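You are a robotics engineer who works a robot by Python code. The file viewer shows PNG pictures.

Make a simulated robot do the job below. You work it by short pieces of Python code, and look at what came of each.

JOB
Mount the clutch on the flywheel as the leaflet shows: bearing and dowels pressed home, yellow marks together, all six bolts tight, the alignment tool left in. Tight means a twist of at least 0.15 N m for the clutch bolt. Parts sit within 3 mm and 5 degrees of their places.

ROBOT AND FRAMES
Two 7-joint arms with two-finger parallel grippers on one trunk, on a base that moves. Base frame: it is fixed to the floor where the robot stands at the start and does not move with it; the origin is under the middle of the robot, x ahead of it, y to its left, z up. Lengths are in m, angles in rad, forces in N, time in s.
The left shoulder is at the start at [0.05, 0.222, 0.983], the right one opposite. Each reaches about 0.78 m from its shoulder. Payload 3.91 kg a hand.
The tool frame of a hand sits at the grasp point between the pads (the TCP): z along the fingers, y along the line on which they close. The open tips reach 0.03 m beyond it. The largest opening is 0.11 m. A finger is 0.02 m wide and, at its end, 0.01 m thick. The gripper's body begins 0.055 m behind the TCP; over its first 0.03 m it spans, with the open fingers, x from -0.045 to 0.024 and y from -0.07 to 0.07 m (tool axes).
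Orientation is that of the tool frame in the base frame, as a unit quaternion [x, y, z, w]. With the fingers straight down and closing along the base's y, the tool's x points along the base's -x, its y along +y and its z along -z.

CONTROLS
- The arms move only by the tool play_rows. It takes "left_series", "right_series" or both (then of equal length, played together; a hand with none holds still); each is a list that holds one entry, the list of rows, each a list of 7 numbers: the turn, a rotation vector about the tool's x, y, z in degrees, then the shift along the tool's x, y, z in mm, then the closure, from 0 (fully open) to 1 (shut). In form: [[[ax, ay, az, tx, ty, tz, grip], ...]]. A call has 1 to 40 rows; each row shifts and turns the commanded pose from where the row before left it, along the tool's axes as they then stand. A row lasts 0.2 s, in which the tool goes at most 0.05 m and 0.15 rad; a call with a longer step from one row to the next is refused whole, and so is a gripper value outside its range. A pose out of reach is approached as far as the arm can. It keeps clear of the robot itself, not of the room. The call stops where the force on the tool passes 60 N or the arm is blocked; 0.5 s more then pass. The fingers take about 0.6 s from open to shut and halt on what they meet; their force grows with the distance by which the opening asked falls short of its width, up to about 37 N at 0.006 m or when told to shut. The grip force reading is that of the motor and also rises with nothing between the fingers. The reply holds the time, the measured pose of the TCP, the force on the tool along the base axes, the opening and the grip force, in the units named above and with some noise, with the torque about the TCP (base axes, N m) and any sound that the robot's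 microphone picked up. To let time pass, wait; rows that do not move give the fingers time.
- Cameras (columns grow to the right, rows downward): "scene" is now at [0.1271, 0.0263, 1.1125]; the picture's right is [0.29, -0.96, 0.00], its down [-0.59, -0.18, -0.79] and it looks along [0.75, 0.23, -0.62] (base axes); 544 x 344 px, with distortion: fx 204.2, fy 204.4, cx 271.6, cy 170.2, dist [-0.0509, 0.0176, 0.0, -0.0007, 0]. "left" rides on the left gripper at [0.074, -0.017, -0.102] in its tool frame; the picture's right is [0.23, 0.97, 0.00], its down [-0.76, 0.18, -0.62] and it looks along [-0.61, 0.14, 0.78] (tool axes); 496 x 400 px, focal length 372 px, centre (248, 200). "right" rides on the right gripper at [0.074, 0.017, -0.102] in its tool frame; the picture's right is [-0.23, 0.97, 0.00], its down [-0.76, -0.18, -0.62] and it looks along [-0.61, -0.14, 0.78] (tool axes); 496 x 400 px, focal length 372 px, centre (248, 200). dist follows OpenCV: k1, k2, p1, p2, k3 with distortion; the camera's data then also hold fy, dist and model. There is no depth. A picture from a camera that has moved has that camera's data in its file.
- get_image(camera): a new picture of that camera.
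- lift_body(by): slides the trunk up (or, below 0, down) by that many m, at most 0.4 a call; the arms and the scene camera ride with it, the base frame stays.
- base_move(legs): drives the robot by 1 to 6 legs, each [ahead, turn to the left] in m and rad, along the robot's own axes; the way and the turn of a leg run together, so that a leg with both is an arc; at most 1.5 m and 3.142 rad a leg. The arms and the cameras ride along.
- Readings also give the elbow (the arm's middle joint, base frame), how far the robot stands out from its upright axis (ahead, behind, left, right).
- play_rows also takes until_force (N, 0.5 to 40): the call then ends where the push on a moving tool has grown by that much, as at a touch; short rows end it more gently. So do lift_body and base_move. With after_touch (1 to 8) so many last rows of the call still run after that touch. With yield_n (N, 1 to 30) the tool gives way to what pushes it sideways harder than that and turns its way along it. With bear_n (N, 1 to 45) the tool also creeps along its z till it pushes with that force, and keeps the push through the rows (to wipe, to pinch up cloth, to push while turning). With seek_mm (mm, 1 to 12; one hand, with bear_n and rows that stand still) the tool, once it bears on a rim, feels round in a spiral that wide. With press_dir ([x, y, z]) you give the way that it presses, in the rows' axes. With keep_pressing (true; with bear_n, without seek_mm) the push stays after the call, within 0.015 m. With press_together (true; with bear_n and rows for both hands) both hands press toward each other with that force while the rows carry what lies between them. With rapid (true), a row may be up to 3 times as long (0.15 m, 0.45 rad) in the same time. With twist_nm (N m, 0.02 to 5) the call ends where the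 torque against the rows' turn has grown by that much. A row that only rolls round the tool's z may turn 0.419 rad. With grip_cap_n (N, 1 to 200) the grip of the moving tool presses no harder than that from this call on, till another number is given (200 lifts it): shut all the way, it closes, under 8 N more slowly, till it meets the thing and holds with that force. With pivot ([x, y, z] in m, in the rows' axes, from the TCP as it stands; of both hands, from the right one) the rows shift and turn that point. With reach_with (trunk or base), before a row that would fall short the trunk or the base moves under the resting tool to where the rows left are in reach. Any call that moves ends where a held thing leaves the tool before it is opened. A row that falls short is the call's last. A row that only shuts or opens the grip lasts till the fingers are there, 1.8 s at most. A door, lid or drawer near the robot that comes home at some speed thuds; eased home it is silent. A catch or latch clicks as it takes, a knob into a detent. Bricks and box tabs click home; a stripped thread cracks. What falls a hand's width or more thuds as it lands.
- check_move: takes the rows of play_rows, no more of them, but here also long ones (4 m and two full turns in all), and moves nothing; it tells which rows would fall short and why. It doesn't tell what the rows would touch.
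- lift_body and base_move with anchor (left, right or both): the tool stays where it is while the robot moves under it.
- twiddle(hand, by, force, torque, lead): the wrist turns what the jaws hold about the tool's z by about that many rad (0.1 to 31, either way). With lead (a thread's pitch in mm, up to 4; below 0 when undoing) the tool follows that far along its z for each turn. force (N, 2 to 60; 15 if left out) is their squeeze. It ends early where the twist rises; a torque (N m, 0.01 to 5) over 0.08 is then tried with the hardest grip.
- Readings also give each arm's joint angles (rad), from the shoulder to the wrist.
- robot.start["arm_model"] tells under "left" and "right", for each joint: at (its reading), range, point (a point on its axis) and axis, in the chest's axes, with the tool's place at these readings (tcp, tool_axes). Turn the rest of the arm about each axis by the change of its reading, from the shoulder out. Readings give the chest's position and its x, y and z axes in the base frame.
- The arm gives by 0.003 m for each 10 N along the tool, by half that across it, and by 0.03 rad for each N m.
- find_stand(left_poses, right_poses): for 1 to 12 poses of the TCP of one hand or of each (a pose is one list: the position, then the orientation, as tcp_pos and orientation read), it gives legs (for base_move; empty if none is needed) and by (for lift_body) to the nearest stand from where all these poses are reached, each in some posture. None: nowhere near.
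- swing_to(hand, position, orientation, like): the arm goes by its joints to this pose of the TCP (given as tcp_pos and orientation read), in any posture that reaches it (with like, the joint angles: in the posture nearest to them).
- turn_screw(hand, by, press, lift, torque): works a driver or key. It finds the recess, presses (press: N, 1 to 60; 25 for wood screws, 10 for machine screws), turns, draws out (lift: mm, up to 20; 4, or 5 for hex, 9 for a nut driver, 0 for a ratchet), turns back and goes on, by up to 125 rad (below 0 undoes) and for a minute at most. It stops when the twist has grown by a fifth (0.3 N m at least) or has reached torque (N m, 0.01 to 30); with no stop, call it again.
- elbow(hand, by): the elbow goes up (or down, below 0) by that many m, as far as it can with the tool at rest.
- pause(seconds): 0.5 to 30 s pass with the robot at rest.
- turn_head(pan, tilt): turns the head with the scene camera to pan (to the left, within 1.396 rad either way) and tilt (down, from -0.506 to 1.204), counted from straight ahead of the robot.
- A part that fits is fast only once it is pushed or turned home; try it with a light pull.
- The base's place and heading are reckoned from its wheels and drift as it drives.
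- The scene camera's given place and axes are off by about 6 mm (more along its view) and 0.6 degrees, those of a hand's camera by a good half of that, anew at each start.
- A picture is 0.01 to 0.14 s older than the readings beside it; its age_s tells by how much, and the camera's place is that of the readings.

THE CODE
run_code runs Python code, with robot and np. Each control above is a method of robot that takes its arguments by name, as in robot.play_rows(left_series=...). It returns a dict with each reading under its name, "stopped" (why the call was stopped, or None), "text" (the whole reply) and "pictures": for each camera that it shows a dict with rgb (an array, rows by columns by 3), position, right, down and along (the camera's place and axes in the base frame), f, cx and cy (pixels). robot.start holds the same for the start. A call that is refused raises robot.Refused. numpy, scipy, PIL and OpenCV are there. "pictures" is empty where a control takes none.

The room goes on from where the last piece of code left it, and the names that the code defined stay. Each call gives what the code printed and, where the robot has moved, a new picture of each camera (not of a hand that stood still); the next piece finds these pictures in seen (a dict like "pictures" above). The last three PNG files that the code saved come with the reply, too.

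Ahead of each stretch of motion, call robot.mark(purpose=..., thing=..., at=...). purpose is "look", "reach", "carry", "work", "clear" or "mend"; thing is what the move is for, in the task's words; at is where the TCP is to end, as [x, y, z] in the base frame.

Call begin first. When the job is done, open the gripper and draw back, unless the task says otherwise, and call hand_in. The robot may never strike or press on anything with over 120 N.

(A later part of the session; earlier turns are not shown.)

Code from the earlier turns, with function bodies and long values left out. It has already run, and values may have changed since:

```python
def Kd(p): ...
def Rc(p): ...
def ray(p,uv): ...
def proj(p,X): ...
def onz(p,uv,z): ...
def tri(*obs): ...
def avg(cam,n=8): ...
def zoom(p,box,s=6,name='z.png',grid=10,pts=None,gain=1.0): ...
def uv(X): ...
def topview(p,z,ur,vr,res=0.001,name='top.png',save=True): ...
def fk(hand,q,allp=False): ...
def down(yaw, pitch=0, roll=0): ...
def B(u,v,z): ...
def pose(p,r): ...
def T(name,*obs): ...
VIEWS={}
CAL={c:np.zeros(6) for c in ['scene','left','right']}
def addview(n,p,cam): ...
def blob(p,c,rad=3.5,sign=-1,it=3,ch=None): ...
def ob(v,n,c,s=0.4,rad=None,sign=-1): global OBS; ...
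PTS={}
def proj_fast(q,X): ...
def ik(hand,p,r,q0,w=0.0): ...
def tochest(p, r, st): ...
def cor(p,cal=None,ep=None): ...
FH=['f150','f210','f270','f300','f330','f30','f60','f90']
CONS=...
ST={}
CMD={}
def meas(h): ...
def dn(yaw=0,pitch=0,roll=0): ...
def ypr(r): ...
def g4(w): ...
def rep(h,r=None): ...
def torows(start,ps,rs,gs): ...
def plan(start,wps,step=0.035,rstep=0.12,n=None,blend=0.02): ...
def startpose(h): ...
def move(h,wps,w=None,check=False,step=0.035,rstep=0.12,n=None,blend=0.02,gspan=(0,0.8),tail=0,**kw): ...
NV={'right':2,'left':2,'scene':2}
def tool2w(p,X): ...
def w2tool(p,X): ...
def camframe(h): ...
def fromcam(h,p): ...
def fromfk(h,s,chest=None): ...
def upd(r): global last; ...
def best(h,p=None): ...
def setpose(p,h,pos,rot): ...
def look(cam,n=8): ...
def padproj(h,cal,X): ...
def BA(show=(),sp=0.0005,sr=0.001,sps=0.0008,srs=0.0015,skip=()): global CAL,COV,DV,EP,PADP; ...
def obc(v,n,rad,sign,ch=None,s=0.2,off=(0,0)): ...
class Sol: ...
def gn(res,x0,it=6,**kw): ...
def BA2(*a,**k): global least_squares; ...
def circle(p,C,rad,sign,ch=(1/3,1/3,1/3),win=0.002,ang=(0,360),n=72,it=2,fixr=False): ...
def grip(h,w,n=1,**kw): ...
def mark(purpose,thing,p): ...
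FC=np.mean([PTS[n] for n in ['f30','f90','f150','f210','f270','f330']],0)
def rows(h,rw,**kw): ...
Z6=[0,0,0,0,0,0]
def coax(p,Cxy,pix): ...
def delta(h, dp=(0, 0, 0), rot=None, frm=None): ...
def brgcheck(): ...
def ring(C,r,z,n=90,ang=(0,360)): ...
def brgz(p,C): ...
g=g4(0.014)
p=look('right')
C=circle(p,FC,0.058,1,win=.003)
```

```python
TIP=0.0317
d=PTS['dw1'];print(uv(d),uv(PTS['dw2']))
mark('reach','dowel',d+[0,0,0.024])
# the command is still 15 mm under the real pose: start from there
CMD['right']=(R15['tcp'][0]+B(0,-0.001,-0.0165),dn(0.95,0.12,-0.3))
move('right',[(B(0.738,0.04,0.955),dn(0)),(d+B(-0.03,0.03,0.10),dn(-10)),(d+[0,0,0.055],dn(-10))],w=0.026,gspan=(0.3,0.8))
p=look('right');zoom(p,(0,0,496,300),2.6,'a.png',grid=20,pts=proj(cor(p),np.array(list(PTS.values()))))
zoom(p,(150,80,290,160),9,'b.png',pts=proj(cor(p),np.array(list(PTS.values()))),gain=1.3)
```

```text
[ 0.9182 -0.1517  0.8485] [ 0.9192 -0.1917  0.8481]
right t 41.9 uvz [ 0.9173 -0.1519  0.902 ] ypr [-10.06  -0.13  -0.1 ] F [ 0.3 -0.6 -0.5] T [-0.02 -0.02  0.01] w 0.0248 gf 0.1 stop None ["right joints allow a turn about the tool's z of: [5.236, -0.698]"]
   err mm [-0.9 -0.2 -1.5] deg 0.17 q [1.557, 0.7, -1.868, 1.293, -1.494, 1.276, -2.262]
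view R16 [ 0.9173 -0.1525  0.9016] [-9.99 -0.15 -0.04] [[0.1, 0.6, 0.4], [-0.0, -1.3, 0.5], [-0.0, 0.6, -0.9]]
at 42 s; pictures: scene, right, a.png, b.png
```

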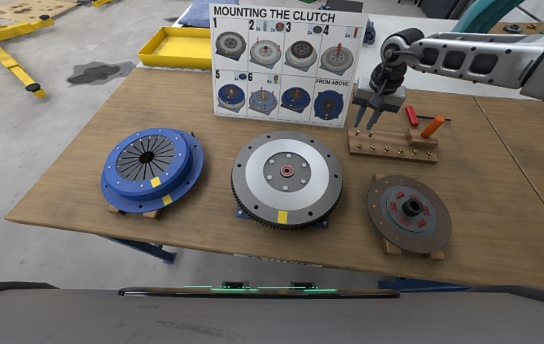

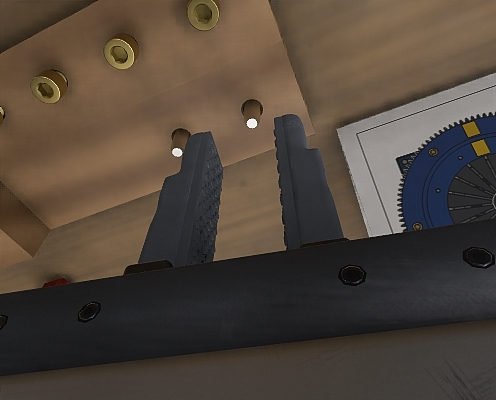

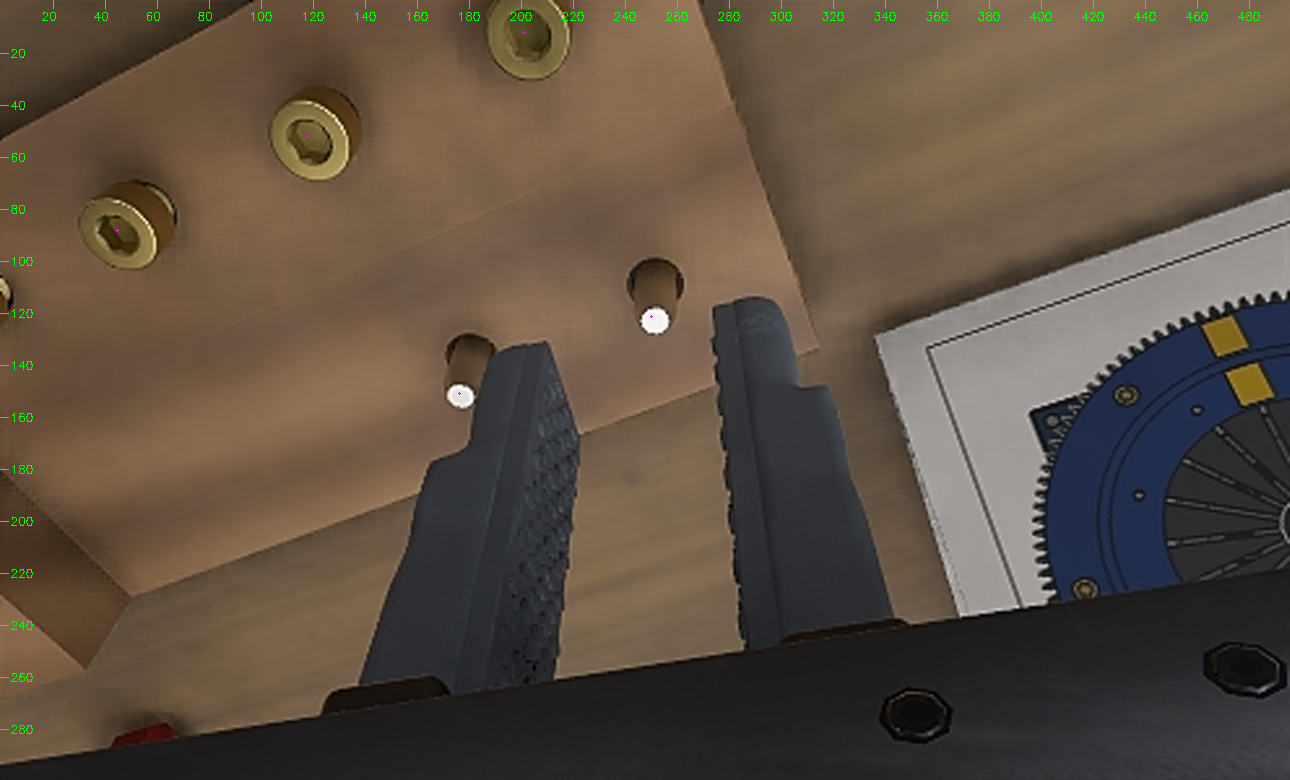

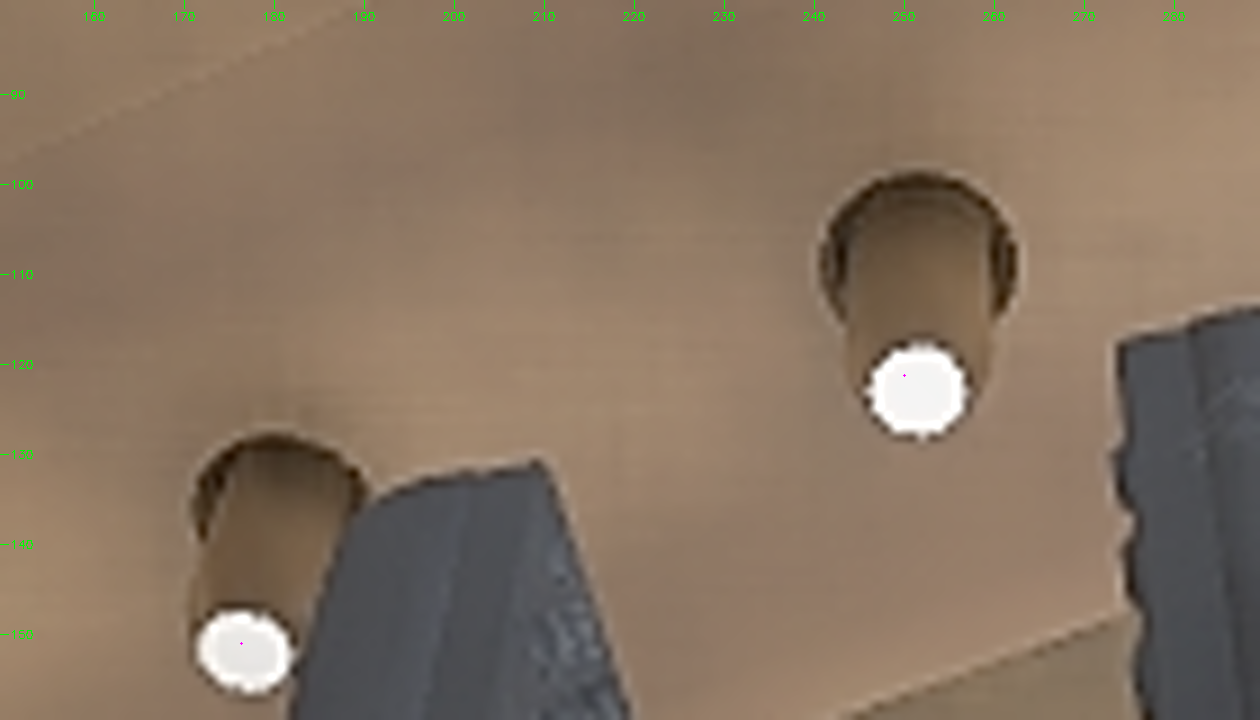

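```python
print(ob('R16','dw1',(251.6,122.8),0.25,7,1),ob('R16','dw2',(176.6,151.9),0.25,7,1))
for n in ['b1','b2','b3']:
    o=circle(R16,PTS[n]+B(0.0005,0.0005,0),0.0061,-1,(0,1,-.6),win=.0015);print(n,uv(o[0]),o[1:]);ob('R16',n,o[2],0.3)
for n,c in [('b1',(85,271.7)),('b2',(48.2,277.8)),('b3',(12.6,283.7))]: ob('R7',n,c,0.3)
for v in ['R7','R8','R13']:
    o=circle(VIEWS[v],FC,0.058,1,win=.003);ob(v,'fc',o[2],0.2)
for v in ['R8','R13']:
    for n in ['f60','f300']:
        o=circle(VIEWS[v],PTS[n],0.0042,1,win=.002);print(n,uv(o[0]),o[1:]);ob(v,n,o[2],0.6)
CONS[0]=(FH+['fc'],0.0001)
BA2(['f','b','dw'])
d=PTS['dw1'];print(w2tool(R16,onz(cor(R16),(251.6,122.8),d[2])))
print(coax(R16,onz(cor(R16),(251.6,122.8),d[2]),[(251.6,98.6),(240.4,109),(262.8,109)]))
```

```text
[251.4808 122.9913] [176.6625 151.8913]
b1 [ 0.869  -0.1515  0.8448] (np.float64(0.0062838521021958745), array([202.7769,  13.0242]), 0.052, 52)
b2 [ 0.8693 -0.1919  0.8448] (np.float64(0.006287349027795785), array([119.0291,  53.8479]), 0.053, 72)
b3 [ 0.8695 -0.2321  0.8448] (np.float64(0.006269369319513133), array([45.3802, 89.5785]), 0.065, 72)
f60 [0.7902 0.1489 0.8776] (np.float64(0.004115655047482006), array([477.2476, 206.1693]), 0.068, 72)
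f300 [ 0.7913 -0.0535  0.8776] (np.float64(0.004032197309198063), array([ 97.5864, 269.1123]), 0.125, 72)
f60 [0.7907 0.1502 0.8776] (np.float64(0.004089664929137547), array([476.5342, 203.582 ]), 0.1, 72)
f300 [ 0.792  -0.0536  0.8776] (np.float64(0.004037126238037227), array([ 96.3515, 259.8919]), 0.089, 72)
scene [ 5.1 -0.7 -8.4 -5.2  2.5 -9.1] +- [0.9 1.1 0.9 1.6 1.5 1.4]
left [-0.8  0.3 -3.1 -6.  -0.2 -0.1] +- [1.1 1.2 1.  1.7 1.6 1.4]
right [ 1.6  0.5 -5.1  2.7 -3.3 -6.1] +- [0.2 0.3 0.5 1.3 1.2 0.8]
b1 [ 0.8684 -0.1516  0.8459] [0.4 0.3 0.8]
b2 [ 0.8686 -0.1915  0.8459] [0.5 0.3 0.8]
b3 [ 0.8689 -0.2315  0.8459] [0.5 0.4 0.8]
b4 [ 0.8692 -0.2714  0.8459] [0.5 0.4 0.8]
b5 [ 0.8695 -0.3114  0.8459] [0.6 0.4 0.8]
b6 [ 0.8699 -0.3514  0.8459] [0.6 0.5 0.8]
brg [ 0.7395 -0.4543  0.8283] [0.4 0.6 1.1]
dw1 [ 0.9185 -0.1514  0.8491] [0.7 0.3 1.3]
dw2 [ 0.9186 -0.1914  0.8494] [0.8 0.4 1.3]
f150 [0.6304 0.1055 0.8779] [0.4 0.4 0.7]
f210 [ 0.6311 -0.0117  0.878 ] [0.4 0.4 0.7]
f270 [ 0.7328 -0.0692  0.8779] [0.4 0.3 0.7]
f30 [0.8331 0.1068 0.878 ] [0.5 0.4 0.7]
f300 [ 0.7913 -0.0534  0.8779] [0.4 0.3 0.7]
f330 [ 0.8338 -0.0102  0.878 ] [0.5 0.3 0.7]
f60 [0.7901 0.1494 0.878 ] [0.4 0.4 0.7]
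f90 [0.7314 0.1646 0.878 ] [0.4 0.4 0.7]
fc [0.7325 0.0475 0.878 ] [0.4 0.3 0.7]
pads [-0.1282  0.0942  0.6132] 1.12 {'S0': (0.24, 0.6, 'b4'), 'S1': (0.12, 0.5, 'b1')}
[-0.0016  0.0017  0.0525]
(array([1.0077, 0.0796]), array([0., 0., 0.]))
at 42 s; pictures: none, as the robot has not moved
```

```python
def sync(h):
    a,b,E=best(h);CMD[h]=(a,b);return a,b
sync('right')
d=onz(cor(R16),(251.5,123),0.8492);print(uv(d))
move('right',[(d+[0,0,TIP-0.0072],dn(-10))],step=0.015)
p=look('right');c=blob(p,proj(cor(p),d),9,1);print(c,w2tool(p,onz(cor(p),c,d[2])))
zoom(p,(190,100,310,190),9,'a.png',gain=1.3)
```

```text
[ 0.919  -0.1512  0.8492]
right t 43.0 uvz [ 0.9207 -0.1518  0.8741] ypr [-9.83 -0.    0.  ] F [-0.3  0.1  0.2] T [0.03 0.01 0.  ] w 0.0248 gf 0.1 stop None ["right joints allow a turn about the tool's z of: [5.236, -0.698]"]
   err mm [ 1.7 -0.6  0.4] deg 0.17 q [1.501, 0.67, -1.873, 1.241, -1.51, 1.225, -2.276]
view R17 [ 0.9199 -0.1514  0.8737] [-9.86 -0.   -0.01] [[0.8, -0.4, 0.4], [-1.1, -0.9, -0.2], [0.3, 1.4, -0.2]]
[245.4697 149.8925] [ 0.001  -0.0003  0.0245]
at 43 s; pictures: scene, right, a.png
```

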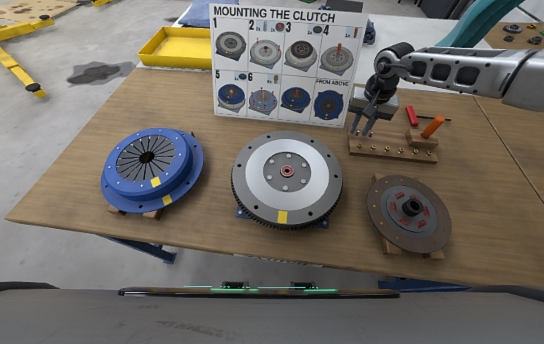

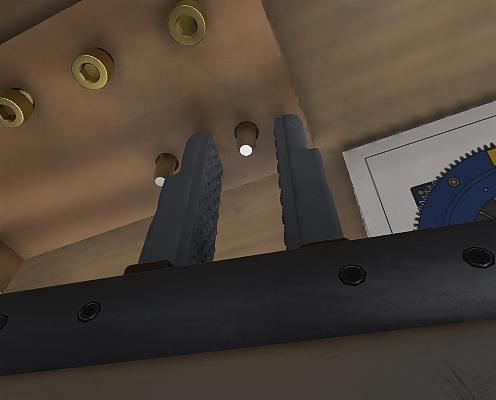

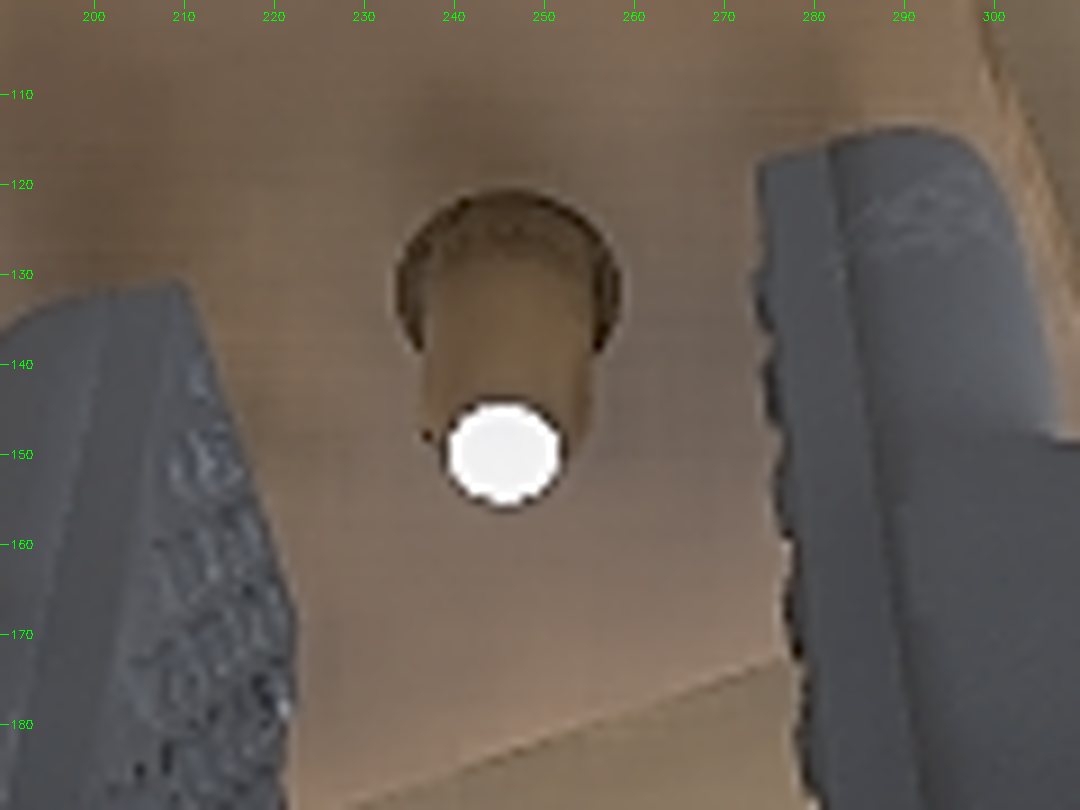

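```python
ob('R17','dw1',c,0.25)
grip('right',0.0,2)
p=look('right');c=blob(p,c,9,1);print(c,w2tool(p,onz(cor(p),c,d[2])))
h=PTS['f60']
if 0.005<ST['right_gripper_width']<0.0095:
    mark('carry','dowel',h+[0,0,0.036])
    a=CMD['right'][0]
    move('right',[(a+[0,0,0.04],dn(-10)),(a+B(-0.01,0.02,0.085),dn(-10)),(h+B(0,-0.02,0.095),dn(0)),(h+[0,0,0.064],dn(0))],blend=0.02)
    p=look('right');zoom(p,(190,90,310,180),9,'a.png',gain=1.3,pts=proj(cor(p),np.array([h])))
    look('scene');s=VIEWS['S%d'%NV['scene']];c=proj(cor(s),h);zoom(s,(c[0]-25,c[1]-30,c[0]+25,c[1]+15),18,'b.png',gain=1.3)
```

```text
right t 43.8 uvz [ 0.9207 -0.1519  0.8741] ypr [-9.83  0.1  -0.13] F [ 0.3 -0.  -1.2] T [ 0.01 -0.   -0.02] w 0.0065 gf 37.1 stop None ["right joints allow a turn about the tool's z of: [5.236, -0.698]"]
view R18 [ 0.9199 -0.1516  0.8736] [-9.86  0.04 -0.09] [[0.8, -0.3, 0.5], [-1.1, -0.9, -0.1], [0.3, 1.2, -0.4]]
[245.7688 150.2593] [ 0.0009 -0.0002  0.0244]
right t 47.1 uvz [0.7906 0.148  0.9425] ypr [-0.09 -0.09  0.13] F [ 0.3 -0.4 -0.5] T [-0.01 -0.01 -0.04] w 0.0065 gf 37.5 stop None ["right joints allow a turn about the tool's z of: [5.061, -1.222]"]
   err mm [ 0.5 -1.4  0.5] deg 0.19 q [1.63, 0.038, -1.822, 1.353, -1.454, 1.339, -1.724]
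view R19 [0.7918 0.1492 0.9426] [-0.06 -0.14  0.16] [[-1.3, -1.2, -0.1], [1.6, 0.2, 0.4], [-0.4, 1.0, -0.3]]
view S4
at 47 s; pictures: scene, right, a.png, b.png
```

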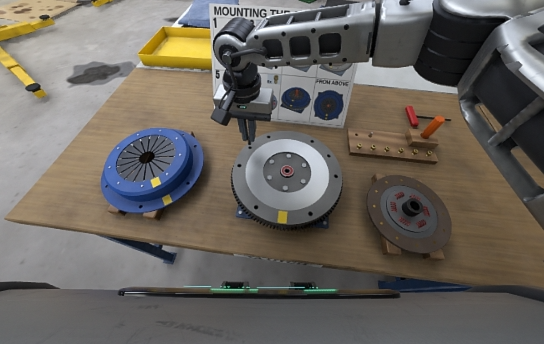

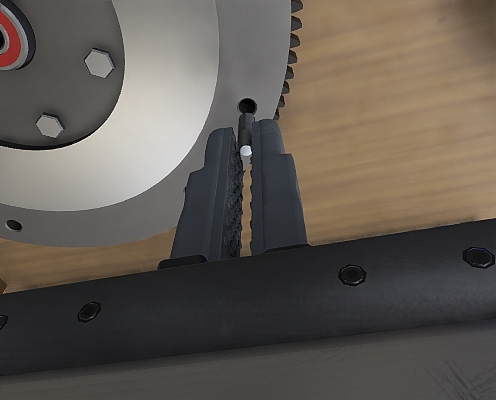

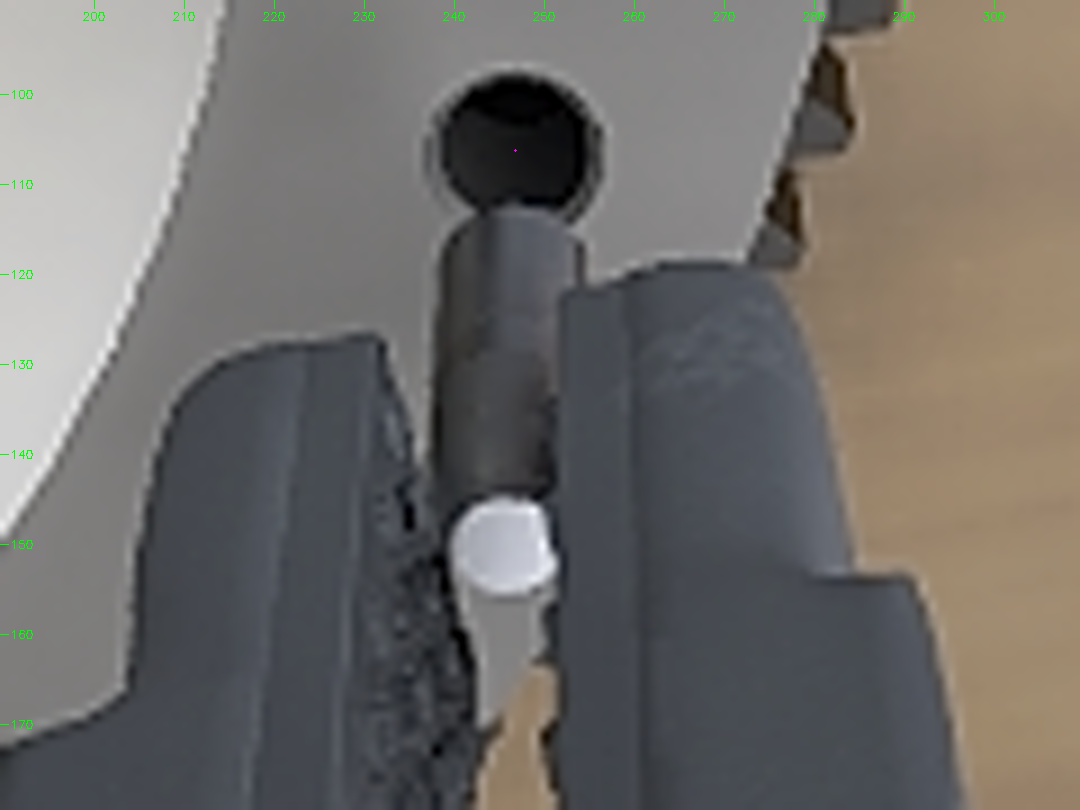

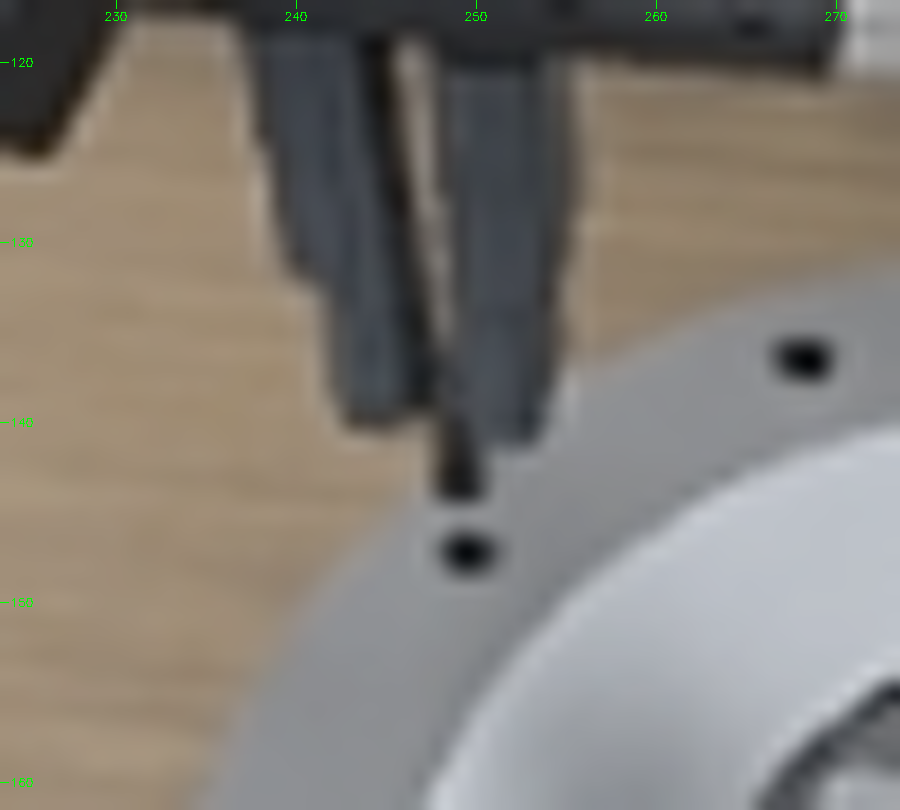

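```python
a=np.radians(np.arange(0,360,5))
def tring(x,y,r,z): return np.c_[x+r*np.cos(a_),y+r*np.sin(a_),z+0*a_]
a_=np.radians(np.arange(0,360,5))
for z in [0.044,0.046,0.048,0.05]:
    c=padproj('right',CAL['right'],tring(.0009,-.0002,.004,z));print(z,c[:,1].min(),c[:,0].min(),c[:,0].max())
o=circle(R19,h,0.0052,1,win=.0008,ang=(40,320));print(o,w2tool(R19,o[0]))
o=circle(R19,h,0.0041,1,win=.0008,ang=(40,320));print(o,w2tool(R19,o[0]))
for dz in [0.008,0.01,0.012,0.014]: print(dz,proj(cor(R19),ring(o[0],0.0041,h[2]-dz))[:,1].max())
print(circle(R19,PTS['f300'],0.0042,1),PTS['f300'])
```

```text
0.044 119.29714425689298 237.29702100768048 255.20431902932143
0.046 117.25633856227738 237.4253698589282 255.16530556471255
0.048 115.25387190082532 237.55134206941216 255.12701484215307
0.05 113.28867395762045 237.67500304608754 255.08942696228104
(array([0.6717, 0.4426, 0.878 ]), np.float64(0.004957074519048479), array([246.5991, 107.1082]), 0.037, 68) [ 0.0012 -0.0002  0.0647]
(array([0.6711, 0.4427, 0.878 ]), np.float64(0.00426730597938432), array([247.0512, 105.9993]), 0.042, 72) [0.0017 0.0002 0.0647]
0.008 106.93527821313057
0.01 105.29254744907006
0.012 103.6764449167925
0.014 102.08632836674015
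Traceback (most recent call last):
  File "code37", line 10, in <module>
    print(circle(R19,PTS['f300'],0.0042,1),PTS['f300'])
          ~~~~~~^^^^^^^^^^^^^^^^^^^^^^^^^^
  File "code20", line 35, in circle
    s=_ls(lambda x:(np.hypot(*(E[:,:2]-x[:2]).T)-(rad if fixr else x[2]))*1e4,np.r_[C[:2],rad],loss='cauchy',x_scale=1e-3)
  File "code20", line 35, in <lambda>
    s=_ls(lambda x:(np.hypot(*(E[:,:2]-x[:2]).T)-(rad if fixr else x[2]))*1e4,np.r_[C[:2],rad],loss='cauchy',x_scale=1e-3)
                               ~^^^^^^
IndexError: too many indices for array: array is 1-dimensional, but 2 were indexed
at 47 s; pictures: none, as the robot has not moved
```

```python
mark('work','dowel',h+[0,0,0.039])
r=rows('right',[[0,0,0,.4,.2,5]]+[[0,0,0,0,0,5]]*4+[[0,0,0,0,0,3]]*4,until_force=15)
p=look('right');zoom(p,(190,100,310,190),9,'a.png',gain=1.5)
```

```text
right t 49.2 uvz [0.7928 0.1502 0.9161] ypr [-0.09 -0.09  0.13] F [-0.7  0.2 -5.1] T [ 0.01 -0.01  0.01] w 0.0065 gf 37.1 stop stopped in row 8 (right hand): the force on the tool changed by as much as was asked; the commanded pose now lies on the row's line, as far along as the tool got ["right joints allow a turn about the tool's z of: [4.712, -1.222]", 'heard: snap', "stopped in row 8 (right hand): the force on the tool changed by as much as was asked; the commanded pose now lies on the row's line, as far along as the tool got"]
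view R20 [0.7922 0.1502 0.9165] [-0.06 -0.15  0.16] [[0.6, 0.0, -0.4], [-0.4, -0.1, 0.8], [-0.2, 0.1, -0.5]]
at 49 s; pictures: scene, right, a.png
```

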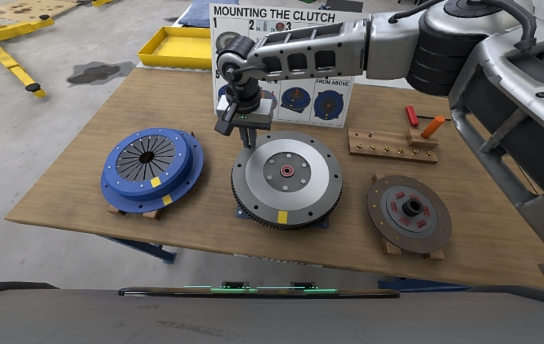

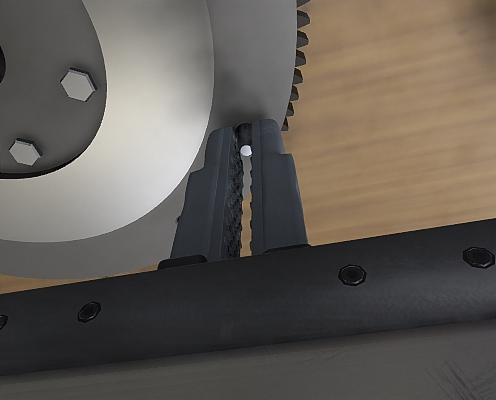

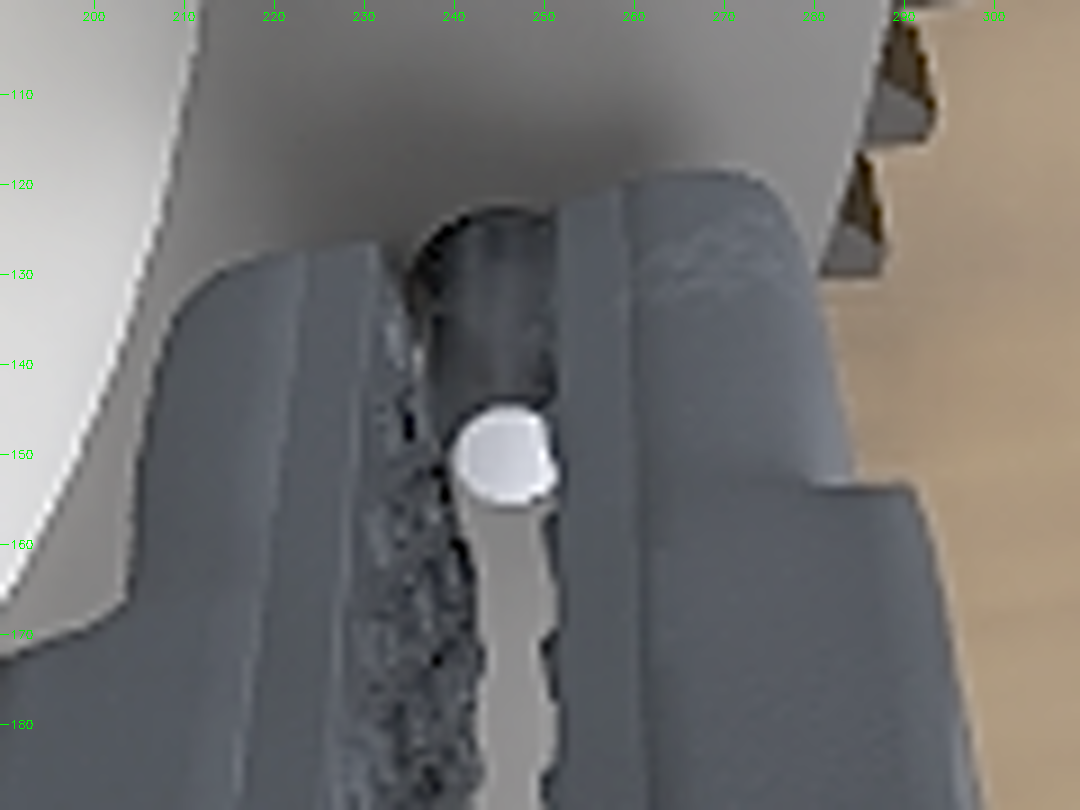

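```python
a,b=sync('right')
mark('clear','dowel',a+[0,0,0.03])
grip('right',0.025)
d=PTS['dw2']+B(0.0004,0,0);d[2]=0.8492
mark('reach','dowel',d+[0,0,0.0245])
sync('right')
move('right',[(a+[0,0,0.035],dn(0)),(d+B(-0.02,0.04,0.10),dn(-10)),(d+[0,0,0.06],dn(-10)),(d+[0,0,TIP-0.0072],dn(-10))],blend=0.015)
p=look('right');c=blob(p,proj(cor(p),d),9,1);print(c,w2tool(p,onz(cor(p),c,d[2])))
zoom(p,(190,100,310,190),9,'a.png',gain=1.3)
```

```text
right t 50.2 uvz [0.793  0.1504 0.9164] ypr [-0.09 -0.09  0.13] F [ 0.2 -0.3  0. ] T [-0.01  0.02  0.  ] w 0.0248 gf 0.1 stop None ["right joints allow a turn about the tool's z of: [4.712, -1.222]"]
right t 53.6 uvz [ 0.9191 -0.1935  0.8757] ypr [-9.72  0.21 -0.14] F [ 0.6 -0.5  0.1] T [-0.02  0.01 -0.01] w 0.0248 gf 0.1 stop None ["right joints allow a turn about the tool's z of: [5.411, -0.524]"]
   err mm [ 0.1 -2.1  2. ] deg 0.38 q [1.517, 0.756, -1.892, 1.25, -1.497, 1.218, -2.36]
view R21 [ 0.919  -0.1931  0.8759] [-9.71  0.13 -0.16] [[0.1, -0.4, -0.2], [-0.8, -0.9, 0.0], [0.8, 1.3, 0.1]]
[249.6136 147.2586] [0.0006 0.0013 0.0267]
at 54 s; pictures: scene, right, a.png
```

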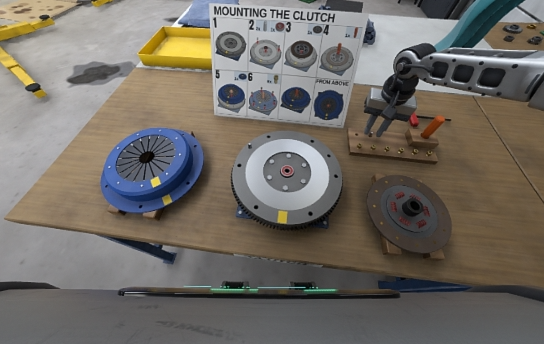

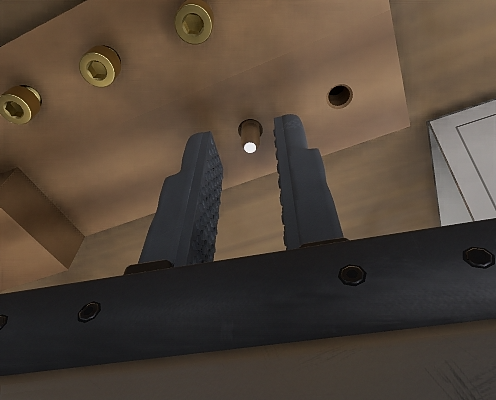

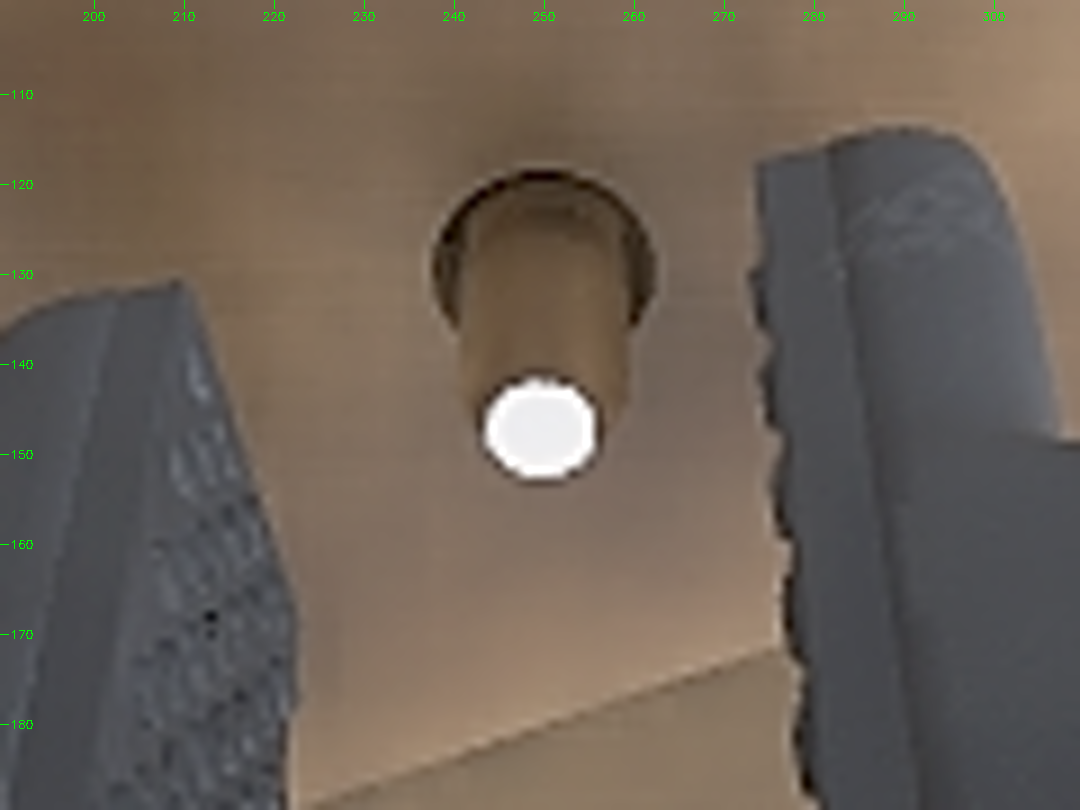

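```python
sync('right')
rows('right',[[0,0,0,0,1.5,3.0,g4(0.018)],Z6+[1],Z6+[1]])
p=look('right');c=blob(p,(246,151),9,1);dt=w2tool(p,onz(cor(p),c,d[2]));print(c,dt)
h=PTS['f300']
if 0.005<ST['right_gripper_width']<0.0095:
    mark('carry','dowel',h+[0,0,0.038])
    a,b=sync('right')
    move('right',[(a+[0,0,0.04],dn(-10)),(a+B(-0.01,0.01,0.085),dn(-10)),(h+B(0.01,-0.01,0.09),dn(0)),(h+B(dt[0],0,0.064),dn(0))],blend=0.02)
    p=look('right');zoom(p,(190,90,310,180),9,'a.png',gain=1.3,pts=proj(cor(p),np.array([h])))
    o=circle(p,h,0.0042,1,win=.002,ang=(40,320),it=3);print(o,w2tool(p,o[0]))
```

```text
right t 54.5 uvz [ 0.9187 -0.1918  0.8746] ypr [-9.72  0.18 -0.48] F [ 0.3 -1.1  2.7] T [-0.06  0.01  0.01] w 0.0066 gf 36.4 stop None ["right joints allow a turn about the tool's z of: [5.411, -0.524]"]
view R22 [ 0.9187 -0.1911  0.8745] [-9.76  0.18 -0.36] [[-0.0, -0.7, 0.1], [-0.7, 0.3, 0.2], [0.7, 0.4, -0.3]]
[246.4383 150.6566] [ 0.0001 -0.0001  0.0253]
right t 56.9 uvz [ 0.7912 -0.0538  0.9431] ypr [-0.2  -0.02  0.47] F [ 0.5  0.3 -0.6] T [-0.   -0.01  0.01] w 0.0066 gf 37.0 stop None ["right joints allow a turn about the tool's z of: [4.887, -1.047]"]
   err mm [-0.2 -0.5  1.2] deg 0.51 q [1.702, 0.7, -1.897, 1.88, -1.545, 1.304, -1.852]
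view R23 [ 0.7912 -0.0539  0.9434] [-0.28 -0.06  0.44] [[-0.0, 0.1, -0.3], [1.0, 0.2, 0.5], [-1.0, -0.3, -0.2]]
(array([0.7509, 0.2566, 0.8779]), np.float64(0.00452754422240679), array([248.754, 109.592]), 0.104, 69) [-0.0007  0.0005  0.0655]
at 57 s; pictures: scene, right, a.png
```

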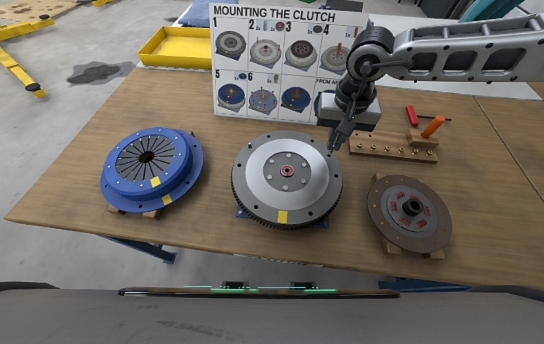

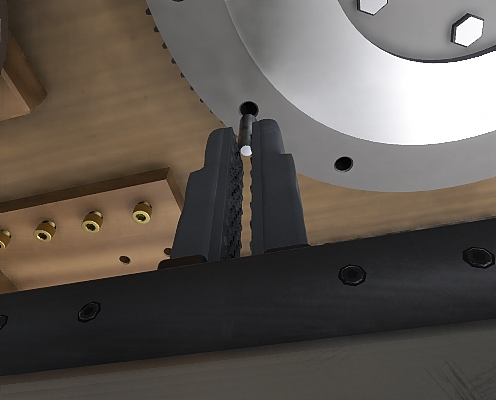

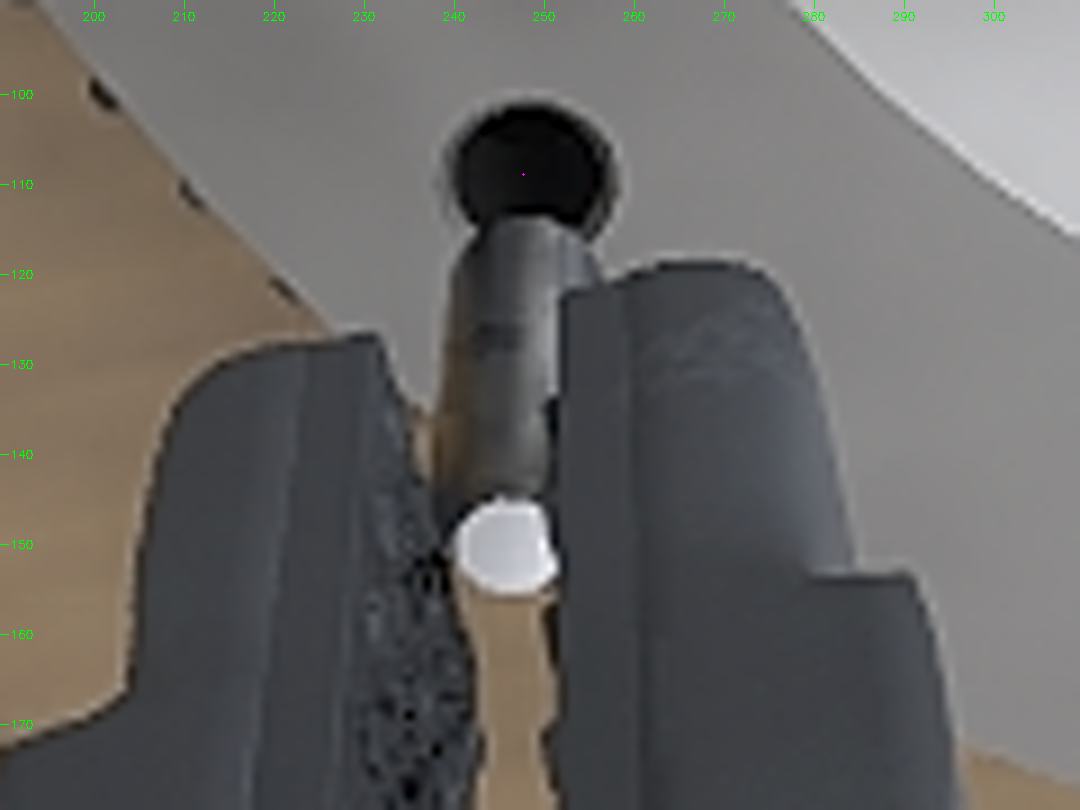

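```python
mark('work','dowel',h+[0,0,0.039])
CMD['right']=R23['tcp'];hh=o[0];tipo=np.array([-.0003,.0007,.053]);rr=dn(0,0,-1.2)
ps=[hh+[0,0,z]-rr.apply(tipo) for z in [0.007,0.002,-0.003,-0.008,-0.012,-0.015,-0.018,-0.021,-0.024]]
r=rows('right',torows(R23['tcp'],ps,[rr]*len(ps),[1]*len(ps)),until_force=15)
p=look('right');zoom(p,(190,100,310,190),9,'a.png',gain=1.5)
```

```text
right t 59.0 uvz [ 0.7921 -0.0514  0.9203] ypr [ 0.16  0.2  -1.33] F [-1.  -0.7 -1.2] T [ 0.   -0.02 -0.03] w 0.0066 gf 36.8 stop stopped in row 8 (right hand): the force on the tool changed by as much as was asked; the commanded pose now lies on the row's line, as far along as the tool got ["right joints allow a turn about the tool's z of: [4.712, -1.047]", "stopped in row 8 (right hand): the force on the tool changed by as much as was asked; the commanded pose now lies on the row's line, as far along as the tool got"]
view R24 [ 0.7915 -0.0519  0.9203] [ 0.19  0.17 -1.36] [[0.6, 0.5, -0.0], [0.2, -0.3, 0.9], [-0.7, -0.2, -0.9]]
at 59 s; pictures: scene, right, a.png
```

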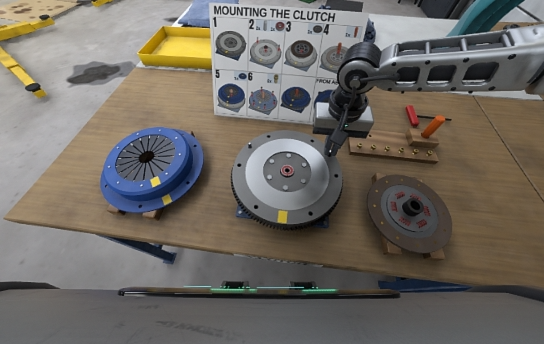

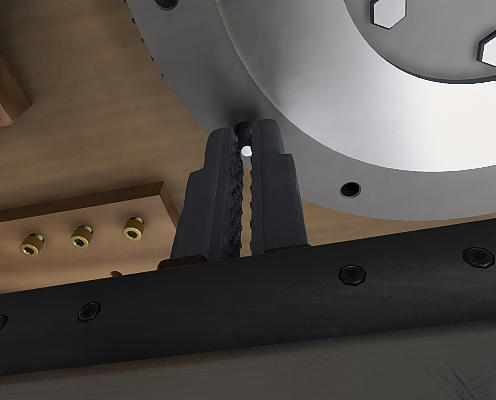

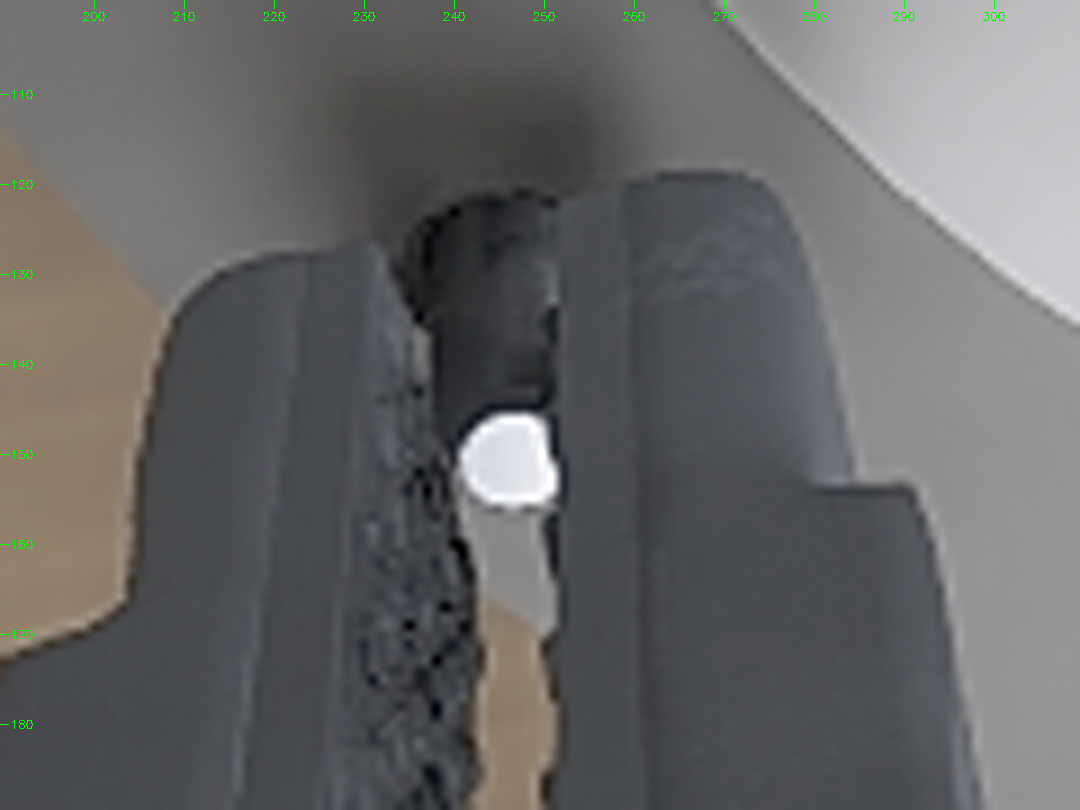

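```python
r=rows('right',[[-0.7,0,0,0.3,-0.6,2]]+[[0,0,0,0,-0.2,3]]*5,until_force=30)
p=look('right');zoom(p,(190,100,310,190),9,'a.png',gain=1.5)
```

```text
right t 60.6 uvz [ 0.7925 -0.0528  0.9153] ypr [ 0.16  0.67 -0.72] F [-1.5 -2.4 22.1] T [-0.12  0.07  0.01] w 0.0065 gf 36.7 stop None ["right joints allow a turn about the tool's z of: [4.887, -1.047]", 'heard: snap']
view R25 [ 0.7913 -0.0525  0.9151] [ 0.21  0.54 -0.78] [[1.1, -0.3, 0.2], [-0.7, 0.3, 0.8], [-0.4, 0.0, -1.0]]
at 61 s; pictures: scene, right, a.png
```

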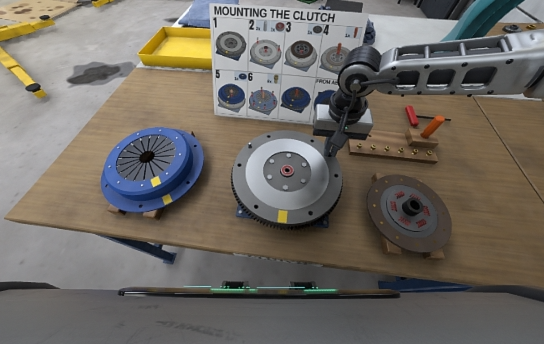

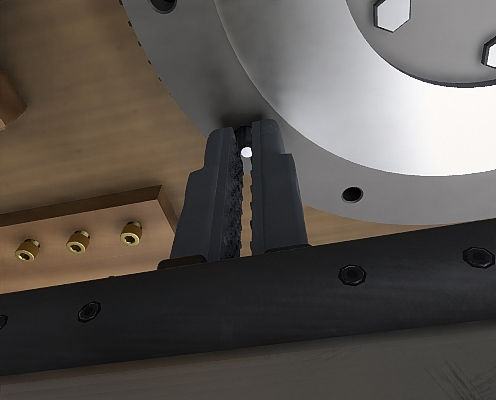

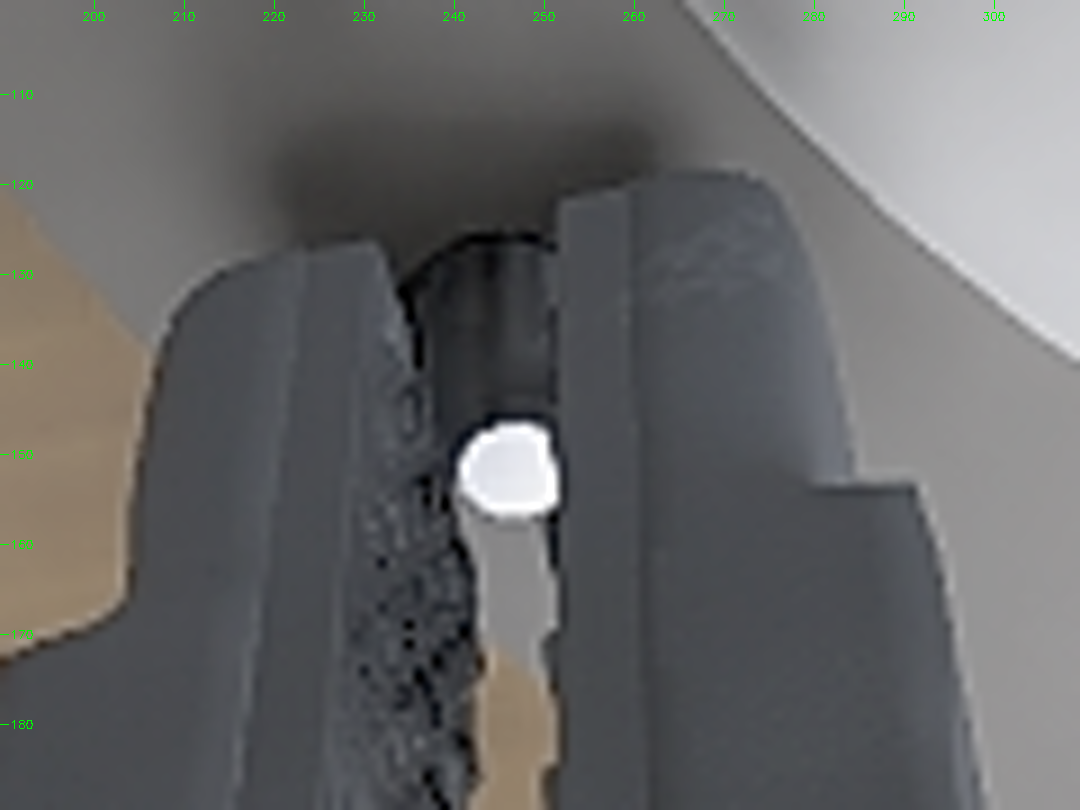

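```python
r=rows('right',[[0,0,0,0,0.5,-6],[0,0,0,0,0.5,-6.5],Z6,Z6])
held=ST['right_ft_force'][2]<-2
if held:
    a,b=sync('right');mark('clear','dowel',a+[0,0,0.03])
    grip('right',0.03)
    DC=np.mean([PTS['dr%d'%i] for i in range(12)],0);print(uv(DC),uv(PTS['hub']))
    hub=np.r_[DC[:2],PTS['hub'][2]]
    mark('reach','clutch disc',hub+[0,0,0.017])
    a,b=sync('right')
    move('right',[(a+[0,0,0.035],dn(0)),(hub+B(0.01,0.02,0.09),dn(-28)),(hub+[0,0,0.06],dn(-30))],w=0.06,gspan=(0.2,0.8))
    p=look('right');zoom(p,(0,0,496,300),2.6,'a.png',grid=20,pts=proj(cor(p),np.array(list(PTS.values()))),gain=1.5)
```

```text
right t 61.5 uvz [ 0.7924 -0.0529  0.9152] ypr [ 0.27  0.31 -0.77] F [ 2.6 -0.2 -3. ] T [ 0.05 -0.14 -0.01] w 0.0066 gf 37.3 stop None ["right joints allow a turn about the tool's z of: [4.712, -1.047]"]
right t 62.4 uvz [ 0.7916 -0.0527  0.9169] ypr [ 0.27  0.31 -0.77] F [ 0.3 -0.6  0.1] T [-0.01  0.02  0.03] w 0.0296 gf 0.1 stop None ["right joints allow a turn about the tool's z of: [4.712, -1.047]"]
[ 0.679  -0.243   0.8546] [ 0.6772 -0.2421  0.8805]
right t 64.8 uvz [ 0.6765 -0.2425  0.9405] ypr [-29.8   -0.24   0.21] F [-0.2  0.2 -0.6] T [-0.   -0.01 -0.01] w 0.0604 gf 0.0 stop None ["right joints allow a turn about the tool's z of: [4.538, -1.222]"]
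   err mm [-2.5  0.5  0. ] deg 0.38 q [1.745, 1.55, -1.97, 2.358, -1.724, 1.408, -1.677]
view R26 [ 0.6778 -0.2424  0.9411] [-29.85  -0.31   0.18] [[-1.3, -0.2, -0.6], [0.6, -0.7, 0.2], [0.7, 0.8, 0.4]]
at 65 s; pictures: scene, right, a.png
```

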